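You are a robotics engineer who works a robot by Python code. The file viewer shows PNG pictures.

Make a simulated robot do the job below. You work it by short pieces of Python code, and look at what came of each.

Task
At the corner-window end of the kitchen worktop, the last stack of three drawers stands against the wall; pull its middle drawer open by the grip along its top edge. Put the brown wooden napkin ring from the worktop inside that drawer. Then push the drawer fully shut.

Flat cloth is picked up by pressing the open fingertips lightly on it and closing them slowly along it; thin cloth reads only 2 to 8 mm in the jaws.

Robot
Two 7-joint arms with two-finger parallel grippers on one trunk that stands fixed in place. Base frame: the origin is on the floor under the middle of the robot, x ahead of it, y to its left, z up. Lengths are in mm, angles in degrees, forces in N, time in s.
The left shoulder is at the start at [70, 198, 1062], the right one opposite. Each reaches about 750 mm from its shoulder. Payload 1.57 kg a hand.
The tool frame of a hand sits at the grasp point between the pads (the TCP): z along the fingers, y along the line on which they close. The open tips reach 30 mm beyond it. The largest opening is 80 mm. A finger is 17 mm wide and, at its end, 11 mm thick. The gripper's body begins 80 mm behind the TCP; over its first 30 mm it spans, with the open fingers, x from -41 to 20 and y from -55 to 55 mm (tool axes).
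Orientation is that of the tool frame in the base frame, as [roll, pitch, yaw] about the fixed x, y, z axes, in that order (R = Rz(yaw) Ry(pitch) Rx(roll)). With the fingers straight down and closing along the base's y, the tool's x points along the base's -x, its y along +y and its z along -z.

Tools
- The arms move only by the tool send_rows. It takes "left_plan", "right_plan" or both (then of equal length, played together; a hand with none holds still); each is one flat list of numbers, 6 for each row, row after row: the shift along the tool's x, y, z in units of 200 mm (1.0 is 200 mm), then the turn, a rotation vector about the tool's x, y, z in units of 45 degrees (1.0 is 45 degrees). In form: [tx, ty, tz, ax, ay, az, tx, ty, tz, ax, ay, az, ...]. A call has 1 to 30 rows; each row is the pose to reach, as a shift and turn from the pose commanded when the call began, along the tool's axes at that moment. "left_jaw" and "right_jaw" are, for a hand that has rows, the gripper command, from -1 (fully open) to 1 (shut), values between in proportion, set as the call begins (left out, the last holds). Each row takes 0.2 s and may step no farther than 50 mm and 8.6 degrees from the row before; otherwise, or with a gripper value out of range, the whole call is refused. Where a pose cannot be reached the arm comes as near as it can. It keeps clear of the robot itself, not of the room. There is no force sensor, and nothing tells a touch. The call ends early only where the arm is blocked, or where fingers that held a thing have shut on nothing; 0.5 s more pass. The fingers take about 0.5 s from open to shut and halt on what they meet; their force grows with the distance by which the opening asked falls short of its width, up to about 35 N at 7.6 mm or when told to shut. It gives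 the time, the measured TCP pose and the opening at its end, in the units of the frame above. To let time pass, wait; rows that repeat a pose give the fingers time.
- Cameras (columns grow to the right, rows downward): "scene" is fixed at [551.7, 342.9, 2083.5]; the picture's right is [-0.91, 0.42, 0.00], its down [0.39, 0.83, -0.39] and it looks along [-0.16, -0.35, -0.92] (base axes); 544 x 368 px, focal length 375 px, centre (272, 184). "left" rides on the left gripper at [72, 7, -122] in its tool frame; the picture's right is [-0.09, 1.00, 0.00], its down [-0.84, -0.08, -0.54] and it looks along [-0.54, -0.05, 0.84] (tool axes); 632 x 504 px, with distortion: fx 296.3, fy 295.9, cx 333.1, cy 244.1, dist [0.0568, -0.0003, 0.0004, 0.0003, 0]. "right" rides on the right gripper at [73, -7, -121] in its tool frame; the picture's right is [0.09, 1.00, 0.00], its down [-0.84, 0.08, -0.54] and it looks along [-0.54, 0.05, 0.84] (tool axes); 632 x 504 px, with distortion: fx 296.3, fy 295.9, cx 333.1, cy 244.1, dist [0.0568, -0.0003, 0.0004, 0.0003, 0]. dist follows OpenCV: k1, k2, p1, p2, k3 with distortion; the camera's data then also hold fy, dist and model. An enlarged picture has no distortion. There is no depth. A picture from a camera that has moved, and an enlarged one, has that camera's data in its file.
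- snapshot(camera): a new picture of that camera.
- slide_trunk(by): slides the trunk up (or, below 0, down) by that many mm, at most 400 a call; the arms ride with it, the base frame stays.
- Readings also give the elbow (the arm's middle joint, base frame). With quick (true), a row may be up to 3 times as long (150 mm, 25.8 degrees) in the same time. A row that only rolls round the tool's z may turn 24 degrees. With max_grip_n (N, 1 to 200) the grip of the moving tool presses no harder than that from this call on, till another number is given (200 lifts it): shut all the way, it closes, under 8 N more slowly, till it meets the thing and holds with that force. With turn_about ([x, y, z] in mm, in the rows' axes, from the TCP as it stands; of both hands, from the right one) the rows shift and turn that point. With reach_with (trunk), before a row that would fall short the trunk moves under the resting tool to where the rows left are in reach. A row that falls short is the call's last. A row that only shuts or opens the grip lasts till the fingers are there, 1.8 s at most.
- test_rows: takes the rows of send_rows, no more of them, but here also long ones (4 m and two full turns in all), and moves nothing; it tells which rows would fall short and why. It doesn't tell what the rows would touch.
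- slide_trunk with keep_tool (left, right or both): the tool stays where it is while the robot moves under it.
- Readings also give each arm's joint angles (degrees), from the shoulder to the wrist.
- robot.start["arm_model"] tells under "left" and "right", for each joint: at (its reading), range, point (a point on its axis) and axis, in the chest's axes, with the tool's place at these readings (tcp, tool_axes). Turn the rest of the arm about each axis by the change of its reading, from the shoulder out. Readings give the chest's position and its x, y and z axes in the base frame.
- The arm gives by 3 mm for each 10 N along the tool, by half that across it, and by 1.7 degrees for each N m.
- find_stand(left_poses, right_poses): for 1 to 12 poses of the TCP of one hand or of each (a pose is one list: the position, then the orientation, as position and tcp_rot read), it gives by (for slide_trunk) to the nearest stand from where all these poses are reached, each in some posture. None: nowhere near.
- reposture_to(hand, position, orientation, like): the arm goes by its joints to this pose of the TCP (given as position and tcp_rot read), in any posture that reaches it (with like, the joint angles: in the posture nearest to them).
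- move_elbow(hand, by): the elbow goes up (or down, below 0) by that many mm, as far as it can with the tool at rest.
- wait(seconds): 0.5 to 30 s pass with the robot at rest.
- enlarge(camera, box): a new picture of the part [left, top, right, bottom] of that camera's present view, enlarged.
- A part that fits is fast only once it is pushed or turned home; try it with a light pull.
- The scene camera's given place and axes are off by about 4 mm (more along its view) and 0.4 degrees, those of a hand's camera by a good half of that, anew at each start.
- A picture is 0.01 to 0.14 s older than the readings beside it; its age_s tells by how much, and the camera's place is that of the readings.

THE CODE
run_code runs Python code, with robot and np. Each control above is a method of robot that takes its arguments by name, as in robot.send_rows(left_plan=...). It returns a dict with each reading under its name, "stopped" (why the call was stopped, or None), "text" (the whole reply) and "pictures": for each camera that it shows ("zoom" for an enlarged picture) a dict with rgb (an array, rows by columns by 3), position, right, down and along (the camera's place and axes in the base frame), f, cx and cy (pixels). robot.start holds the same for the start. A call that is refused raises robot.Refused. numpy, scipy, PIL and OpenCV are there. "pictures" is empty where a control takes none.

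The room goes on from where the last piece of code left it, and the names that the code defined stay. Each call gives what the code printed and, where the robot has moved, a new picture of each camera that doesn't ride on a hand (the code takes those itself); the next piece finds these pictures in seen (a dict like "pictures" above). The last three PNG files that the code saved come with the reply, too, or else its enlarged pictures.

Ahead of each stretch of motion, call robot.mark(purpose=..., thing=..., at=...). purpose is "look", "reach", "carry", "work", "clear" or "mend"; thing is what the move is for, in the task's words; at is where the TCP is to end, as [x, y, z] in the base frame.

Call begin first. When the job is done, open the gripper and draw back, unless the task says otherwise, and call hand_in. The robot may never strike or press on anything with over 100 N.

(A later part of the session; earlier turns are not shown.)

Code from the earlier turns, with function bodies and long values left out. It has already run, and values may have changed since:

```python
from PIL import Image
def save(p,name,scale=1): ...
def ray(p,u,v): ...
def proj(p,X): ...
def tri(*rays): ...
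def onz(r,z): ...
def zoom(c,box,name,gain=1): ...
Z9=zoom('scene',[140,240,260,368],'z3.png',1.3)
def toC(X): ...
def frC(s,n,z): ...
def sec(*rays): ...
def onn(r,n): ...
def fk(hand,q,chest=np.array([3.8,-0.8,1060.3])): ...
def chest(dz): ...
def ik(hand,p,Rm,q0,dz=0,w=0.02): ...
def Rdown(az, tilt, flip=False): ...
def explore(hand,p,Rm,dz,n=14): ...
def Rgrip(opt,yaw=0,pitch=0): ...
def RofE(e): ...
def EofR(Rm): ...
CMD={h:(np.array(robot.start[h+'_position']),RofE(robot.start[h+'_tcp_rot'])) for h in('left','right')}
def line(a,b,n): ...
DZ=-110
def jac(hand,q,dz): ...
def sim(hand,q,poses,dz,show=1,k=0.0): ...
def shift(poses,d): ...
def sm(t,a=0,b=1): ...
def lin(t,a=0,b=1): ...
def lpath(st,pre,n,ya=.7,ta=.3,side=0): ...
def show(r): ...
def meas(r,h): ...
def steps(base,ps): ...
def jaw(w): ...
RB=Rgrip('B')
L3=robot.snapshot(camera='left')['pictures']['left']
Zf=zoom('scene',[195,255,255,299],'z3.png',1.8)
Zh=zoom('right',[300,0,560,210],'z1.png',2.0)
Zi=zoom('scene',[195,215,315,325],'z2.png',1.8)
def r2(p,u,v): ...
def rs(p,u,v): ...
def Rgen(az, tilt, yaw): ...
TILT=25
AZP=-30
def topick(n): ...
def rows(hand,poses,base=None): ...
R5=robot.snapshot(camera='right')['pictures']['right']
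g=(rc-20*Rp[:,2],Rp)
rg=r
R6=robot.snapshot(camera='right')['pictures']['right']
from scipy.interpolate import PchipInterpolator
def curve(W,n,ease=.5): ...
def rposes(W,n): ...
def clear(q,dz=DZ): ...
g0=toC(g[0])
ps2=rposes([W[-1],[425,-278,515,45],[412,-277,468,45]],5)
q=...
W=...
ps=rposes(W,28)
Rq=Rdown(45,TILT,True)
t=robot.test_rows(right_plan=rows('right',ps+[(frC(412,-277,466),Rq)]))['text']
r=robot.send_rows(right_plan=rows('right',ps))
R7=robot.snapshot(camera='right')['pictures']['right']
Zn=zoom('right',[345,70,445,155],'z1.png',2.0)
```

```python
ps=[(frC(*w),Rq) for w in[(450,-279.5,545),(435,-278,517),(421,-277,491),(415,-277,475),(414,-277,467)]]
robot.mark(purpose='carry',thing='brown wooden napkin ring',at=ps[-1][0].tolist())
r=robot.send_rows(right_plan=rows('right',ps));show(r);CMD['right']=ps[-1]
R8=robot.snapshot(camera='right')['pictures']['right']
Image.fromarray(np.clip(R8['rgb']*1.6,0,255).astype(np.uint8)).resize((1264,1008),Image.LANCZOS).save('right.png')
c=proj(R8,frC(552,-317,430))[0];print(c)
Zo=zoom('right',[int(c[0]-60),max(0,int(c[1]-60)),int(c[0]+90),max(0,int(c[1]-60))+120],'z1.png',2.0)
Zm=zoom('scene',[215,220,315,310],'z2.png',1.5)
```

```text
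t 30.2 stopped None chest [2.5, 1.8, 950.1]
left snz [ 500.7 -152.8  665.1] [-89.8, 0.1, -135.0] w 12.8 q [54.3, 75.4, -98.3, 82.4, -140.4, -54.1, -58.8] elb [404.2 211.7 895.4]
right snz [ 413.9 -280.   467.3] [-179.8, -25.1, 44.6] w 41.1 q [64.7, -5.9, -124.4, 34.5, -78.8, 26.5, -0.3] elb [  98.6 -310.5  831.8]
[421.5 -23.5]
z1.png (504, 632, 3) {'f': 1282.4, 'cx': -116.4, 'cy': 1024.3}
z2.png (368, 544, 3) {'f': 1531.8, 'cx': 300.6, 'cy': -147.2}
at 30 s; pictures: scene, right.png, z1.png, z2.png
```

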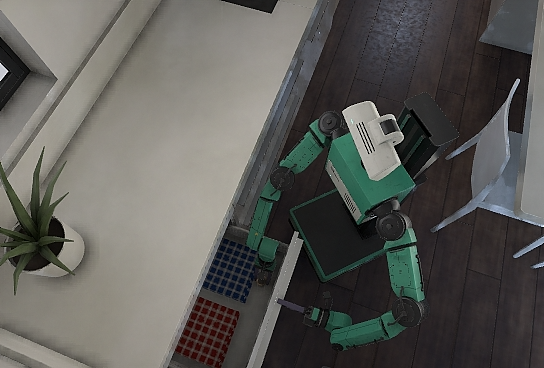

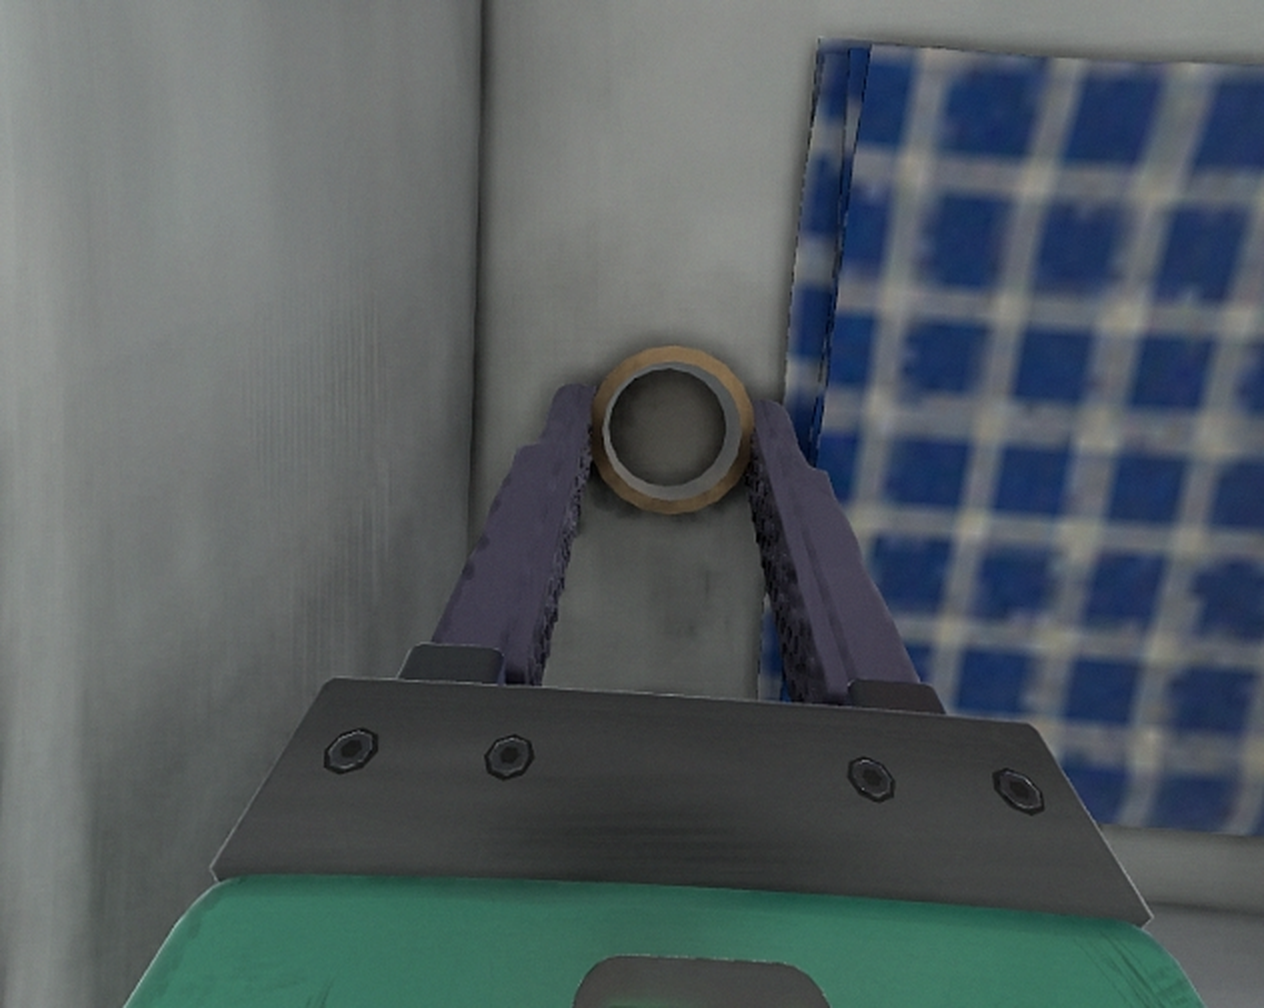

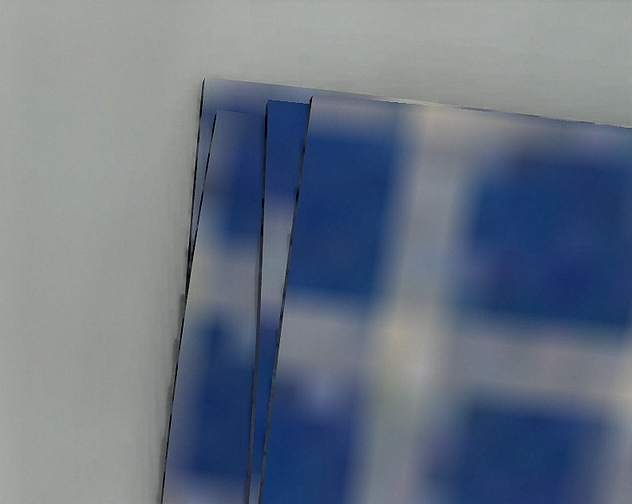

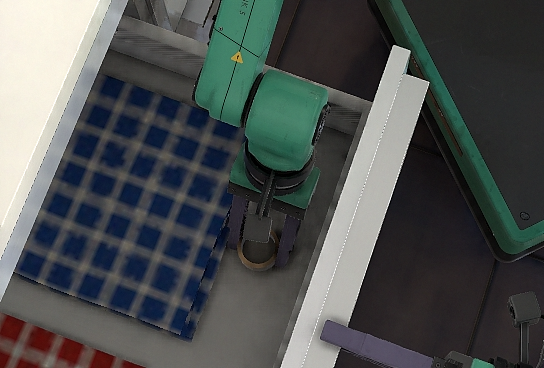

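```python
for a_,b_ in[((168,375),(204,78)),((178,406),(217,110)),((260,401),(312,96))]:
    X,e=tri(ray(Zn,*a_),ray(Zo,*b_));print(toC(X),e)
print('floor/wall',sec(r2(R7,527,430),r2(R8,476,260)))
X,e=tri(r2(R5,663.5,354.5),r2(R6,671,430));print(X,e)
# ring top from its known width in the jaws
for z in(452,455,458):print(z,np.linalg.norm(onz(r2(R8,671,346),z)-onz(r2(R8,671,514),z)),np.linalg.norm(onz(r2(R8,671,362),z)-onz(r2(R8,671,500),z)))
for z in(424,427,430):print(z,np.linalg.norm(onz(r2(R8,667,369),z)-onz(r2(R8,667,486),z)))
```

```text
[ 535.4 -314.5  425.1] [0.0, 0.0]
[ 530.7 -316.2  426.9] [0.1, 0.1]
[ 531.8 -327.6  430.2] [0.0, 0.0]
floor/wall (array([-225.6,  439.2]), array([-0., -0.]))
[ 527.  -536.3  930.4] [1.5, 1.5]
452 44.061200970479895 36.21945033882016
455 43.21765532331058 35.52603393156768
458 42.374109676141195 34.832617524315225
424 36.12603263993095
427 35.53925354994835
430 34.95247445996569
at 30 s; pictures: none, as the robot has not moved
```

```python
ps=[(frC(414,-276,462.5),Rq)]
W=[[414,-276,462.5,45],[414,-276,495,45],[450,-279,570,45],[482,-281,660,43],[488,-283,770,40]]
po=rposes(W,9);print(steps(ps[0],po))
t=robot.test_rows(right_plan=rows('right',ps+po))['text'];print(t);assert 'every row' in t
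robot.mark(purpose='carry',thing='brown wooden napkin ring',at=ps[-1][0].tolist())
r=robot.send_rows(right_plan=rows('right',ps));show(r);CMD['right']=ps[-1]
robot.mark(purpose='clear',thing='brown wooden napkin ring',at=po[-1][0].tolist())
r=robot.send_rows(right_plan=[0]*6,right_jaw=jaw(55));show(r)
assert r['right_gripper_width']>50
r=robot.send_rows(right_plan=rows('right',po));show(r);CMD['right']=po[-1]
R9=robot.snapshot(camera='right')['pictures']['right']
Image.fromarray(np.clip(R9['rgb']*1.6,0,255).astype(np.uint8)).resize((1264,1008),Image.LANCZOS).save('right.png')
Zm=zoom('scene',[195,200,335,330],'z2.png',1.5)
```

```text
(np.float64(45.91816670279576), np.float64(1.1774832915526376))
every row is in reach
t 30.9 stopped None chest [2.4, 1.7, 950.1]
left snz [ 500.7 -152.8  665.1] [-89.8, 0.1, -135.0] w 12.8 q [54.3, 75.4, -98.3, 82.3, -140.4, -54.1, -58.8] elb [404.2 211.7 895.4]
right snz [ 414.6 -278.5  462.1] [-179.8, -25.0, 44.7] w 41.1 q [63.5, -6.5, -124.1, 33.0, -78.4, 26.3, -1.5] elb [  99.2 -301.7  825.3]
t 31.7 stopped None chest [2.4, 1.9, 950.1]
left snz [ 500.7 -152.8  665.1] [-89.8, 0.1, -135.0] w 12.8 q [54.2, 75.3, -98.3, 82.3, -140.4, -54.1, -58.8] elb [406.2 207.9 895. ]
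right snz [ 414.6 -278.7  462.4] [179.8, -24.9, 45.2] w 55.2 q [63.7, -6.5, -124.3, 33.2, -78.7, 26.4, -1.4] elb [ 101.2 -304.8  829.4]
t 34.2 stopped None chest [2.6, 1.9, 950.1]
left snz [ 500.8 -152.7  665.1] [-89.8, 0.1, -135.0] w 12.8 q [54.2, 75.4, -98.3, 82.3, -140.4, -54.1, -58.8] elb [404.  208.4 895.5]
right snz [ 487.4 -284.4  771.1] [179.8, -25.0, 40.3] w 55.2 q [102.0, -4.9, -110.2, 47.9, -71.6, 58.2, 10.6] elb [ 113.5 -328.5  990.7]
z2.png (368, 544, 3) {'f': 1060.5, 'cx': 291.8, 'cy': -45.3}
at 34 s; pictures: scene, right.png, z2.png
```

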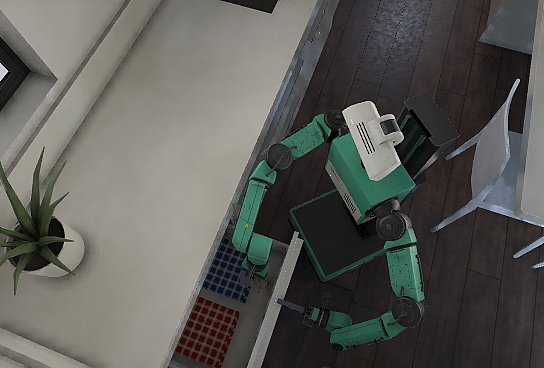

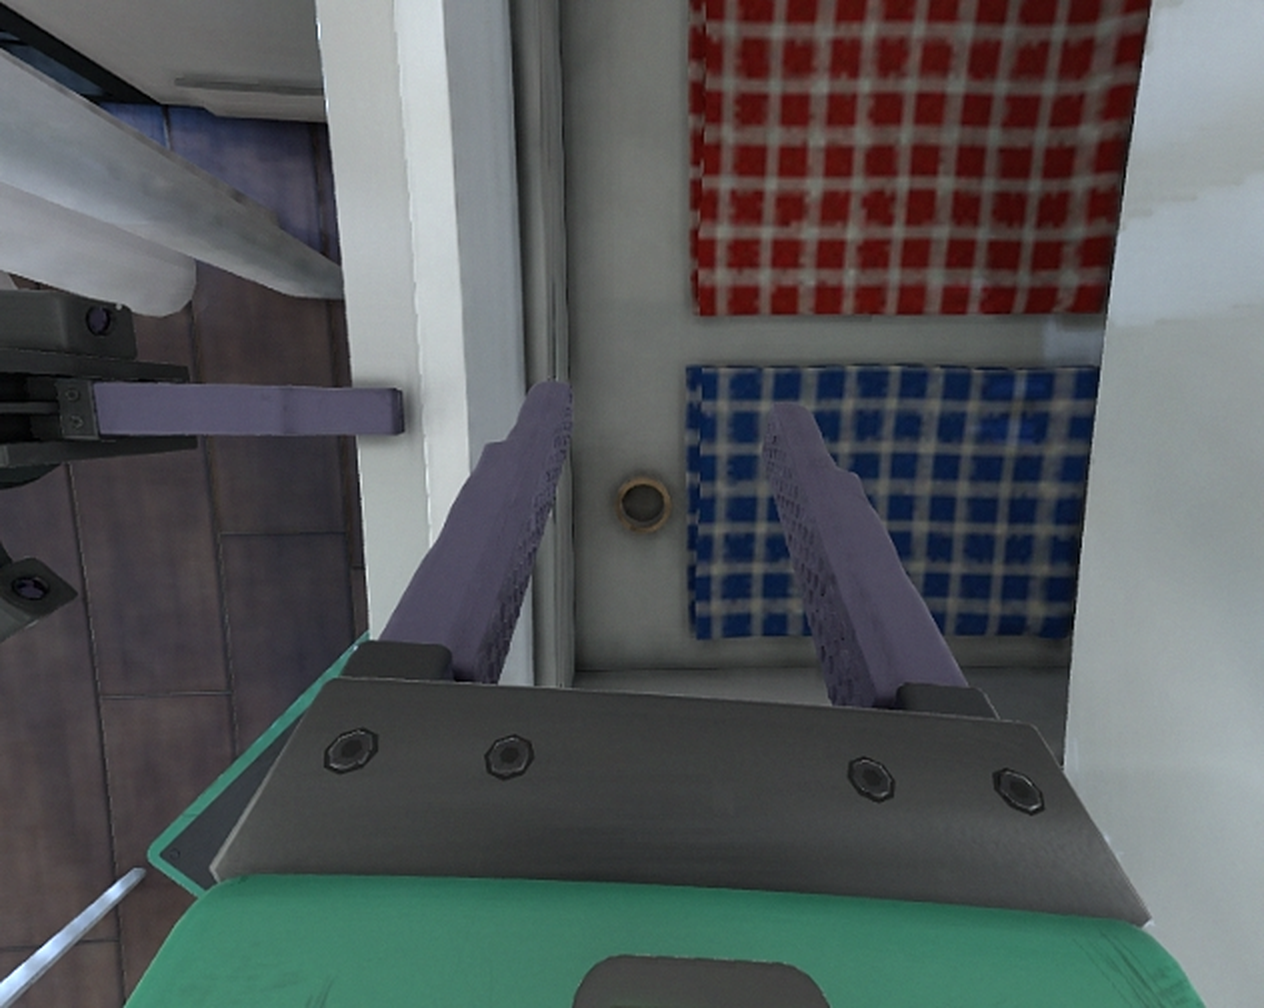

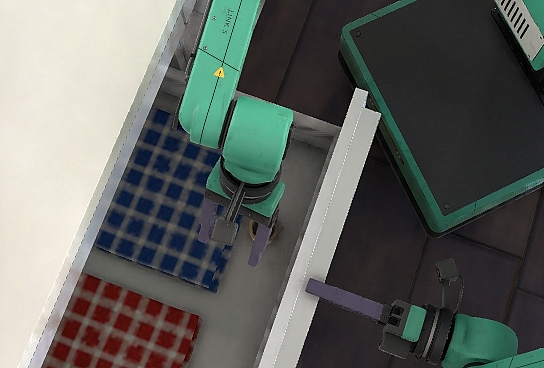

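```python
T=np.linspace(0,1,19)[1:]
pl=[(frC(500.5,-153-273.5*sm(t),666),RB) for t in T]
e_=frC(420,-286,900)
pr=[(CMD['right'][0]+(e_-CMD['right'][0])*sm(t,0,.4),CMD['right'][1]) for t in T]
t=robot.test_rows(left_plan=rows('left',pl),right_plan=rows('right',pr))['text'];print(t);assert 'every row' in t
robot.mark(purpose='work',thing='middle drawer, pushed shut',at=pl[-1][0].tolist())
r=robot.send_rows(left_plan=rows('left',pl),right_plan=rows('right',pr),right_jaw=-1);show(r);CMD['left']=pl[-1];CMD['right']=pr[-1]
L5=robot.snapshot(camera='left')['pictures']['left']
Image.fromarray(np.hstack([L3['rgb'],L5['rgb']])).save('left.png')
Zp=zoom('scene',[195,255,255,299],'z3.png',1.8)
Image.fromarray(np.clip(np.hstack([Zf['rgb'],Zp['rgb']])*1.8,0,255).astype(np.uint8)).save('z3.png')
```

```text
every row is in reach
t 38.9 stopped None chest [1.9, 0.9, 952.7]
left snz [ 499.7 -421.3  665.2] [-89.8, 0.0, -135.2] w 12.8 q [63.6, 22.7, -94.8, 36.0, -143.2, -40.7, -47.4] elb [392.5 -10.7 841.3]
right snz [ 418.5 -288.   901.1] [179.8, -25.4, 40.1] w 79.9 q [119.7, 10.8, -105.1, 68.6, -66.6, 68.3, 15.6] elb [  49.8 -360.3 1069.9]
z3.png (368, 544, 3) {'f': 3133.2, 'cx': 665.1, 'cy': -593.8}
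at 39 s; pictures: scene, left.png, z3.png
```

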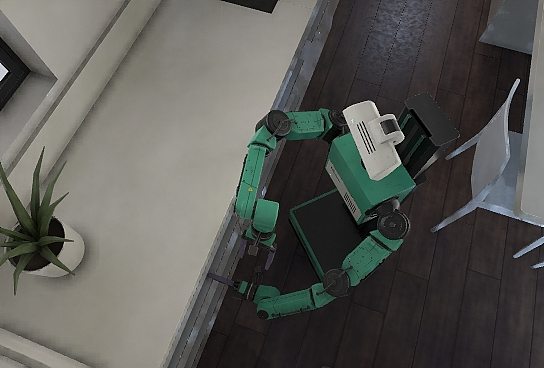

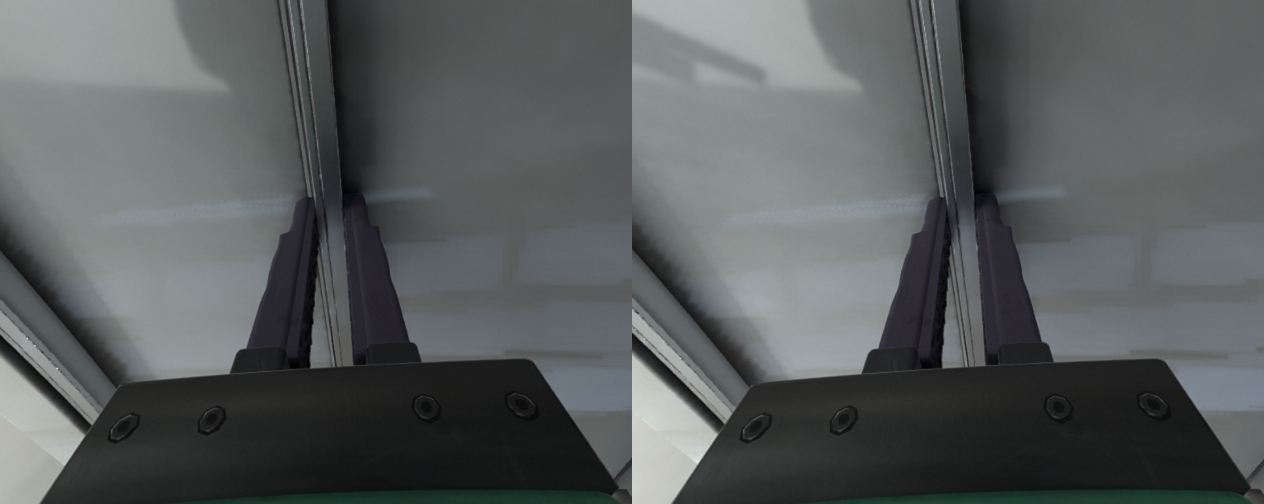

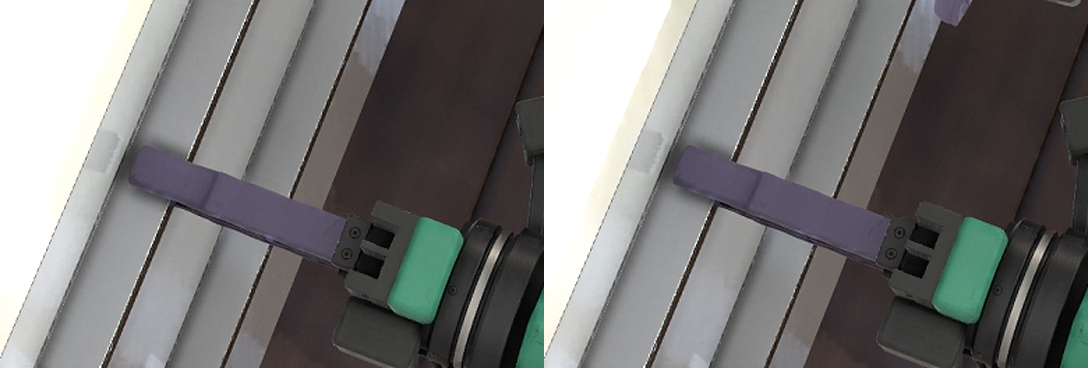

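```python
end=frC(500.5,-290,666)
robot.mark(purpose='clear',thing='grip of the middle drawer',at=end.tolist())
ps=[(frC(500.5,-424,666),RB)]
r=robot.send_rows(left_plan=rows('left',ps),left_jaw=-1);show(r);CMD['left']=ps[-1]
assert r['left_gripper_width']>20
ps=[(frC(500.5,-424+134*sm(t),666),RB) for t in np.linspace(0,1,7)[1:]]
r=robot.send_rows(left_plan=rows('left',ps));show(r);CMD['left']=ps[-1]
Zq=zoom('scene',[140,240,260,368],'z3.png',1.3)
Image.fromarray(np.clip(np.hstack([Z9['rgb'],Zq['rgb']])*1.4,0,255).astype(np.uint8)).save('z3.png')
Zr=zoom('scene',[195,255,255,299],'z2.png',1.8)
Image.fromarray(np.clip(np.hstack([Zf['rgb'],Zr['rgb']])*1.8,0,255).astype(np.uint8)).save('z2.png')
for row,(c0,c1) in[(60,(215,250)),(300,(115,150))]:
    print([c0+int(np.argmin(z['rgb'][row,c0:c1].sum(1))) for z in(Zf,Zr)])
L6=robot.snapshot(camera='left')['pictures']['left'];save(L6,'left.png',1.5)
```

```text
t 40.4 stopped None chest [3.6, 1.0, 951.4]
left snz [ 499.7 -423.7  665.8] [-89.8, -0.2, -135.2] w 79.9 q [63.6, 23.1, -94.7, 36.8, -142.9, -40.5, -47.7] elb [395.8  -9.8 843. ]
right snz [ 417.8 -289.2  901.3] [179.9, -25.4, 40.1] w 79.9 q [119.8, 10.8, -105.0, 68.6, -66.5, 68.4, 15.6] elb [  49.8 -360.3 1069.9]
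t 42.2 stopped None chest [3.3, 1.3, 951.4]
left snz [ 498.9 -288.4  666. ] [-90.0, -0.1, -135.0] w 79.9 q [59.3, 54.0, -95.9, 70.5, -137.2, -42.0, -58.7] elb [422.6 122.9 860. ]
right snz [ 418.1 -289.3  901.2] [179.9, -25.4, 40.1] w 79.9 q [119.7, 10.8, -105.0, 68.5, -66.5, 68.4, 15.5] elb [  49.8 -360.3 1069.9]
z3.png (368, 544, 3) {'f': 1077.0, 'cx': 479.0, 'cy': -161.0}
z2.png (368, 544, 3) {'f': 3133.2, 'cx': 665.1, 'cy': -593.8}
[232, 232]
[130, 130]
at 42 s; pictures: scene, z3.png, z2.png, left.png
```

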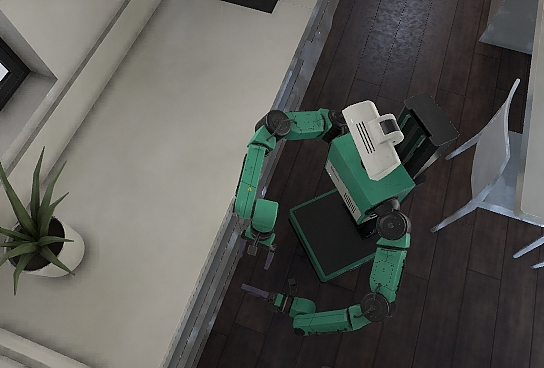

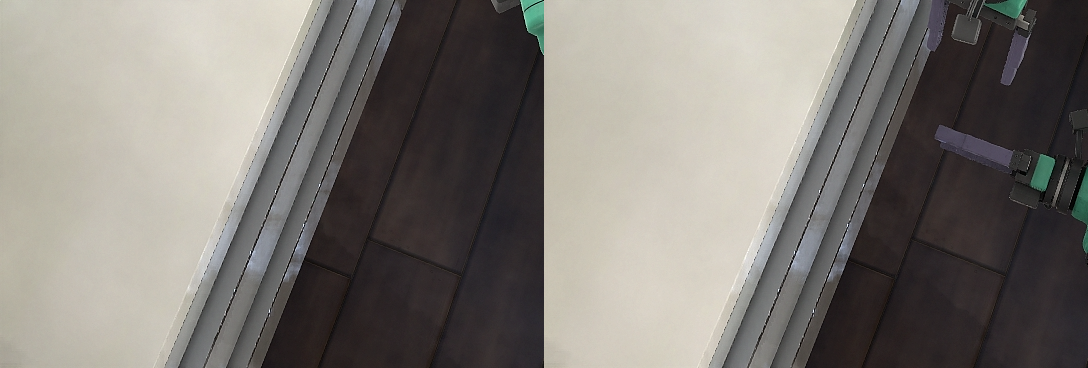

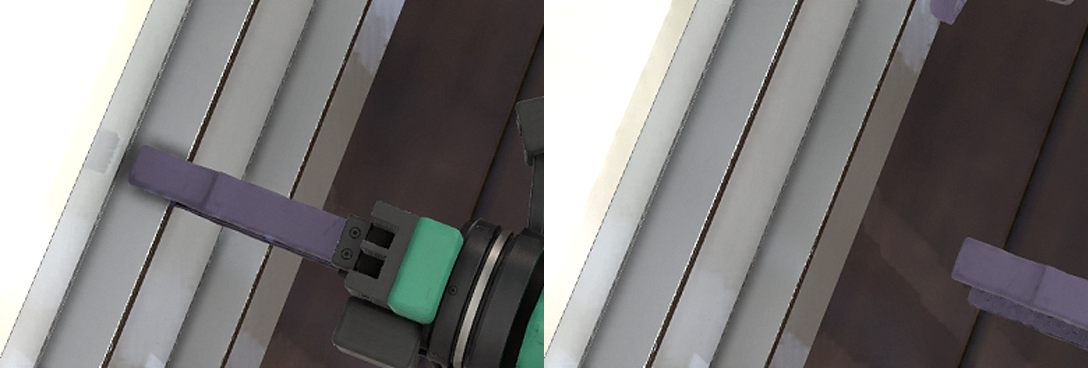

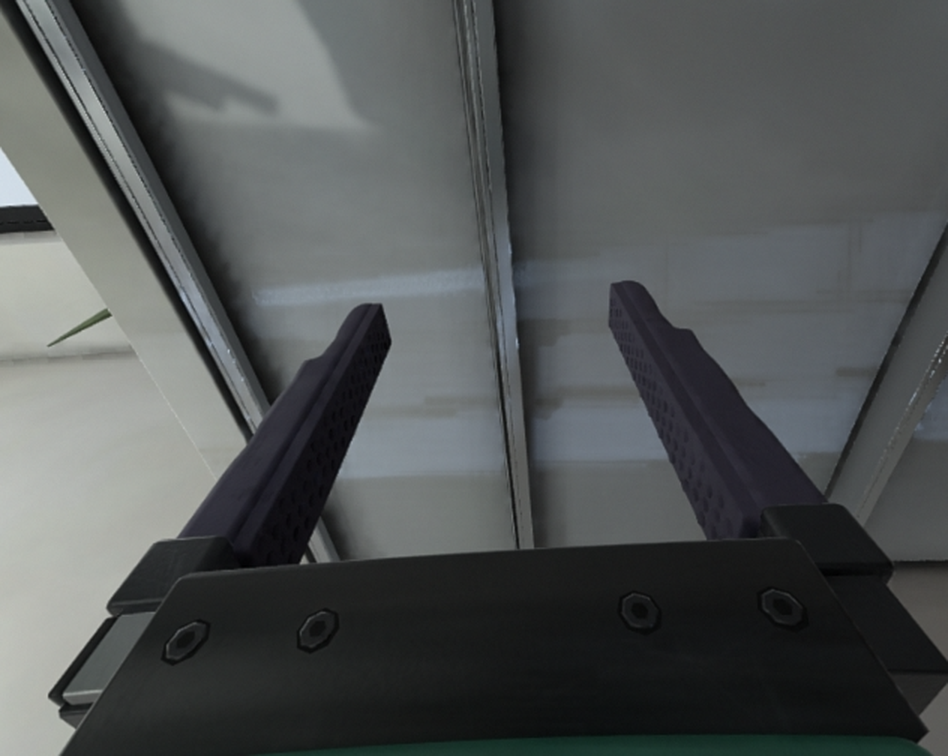

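Request:
hand_in()

```text
Handed in.
```

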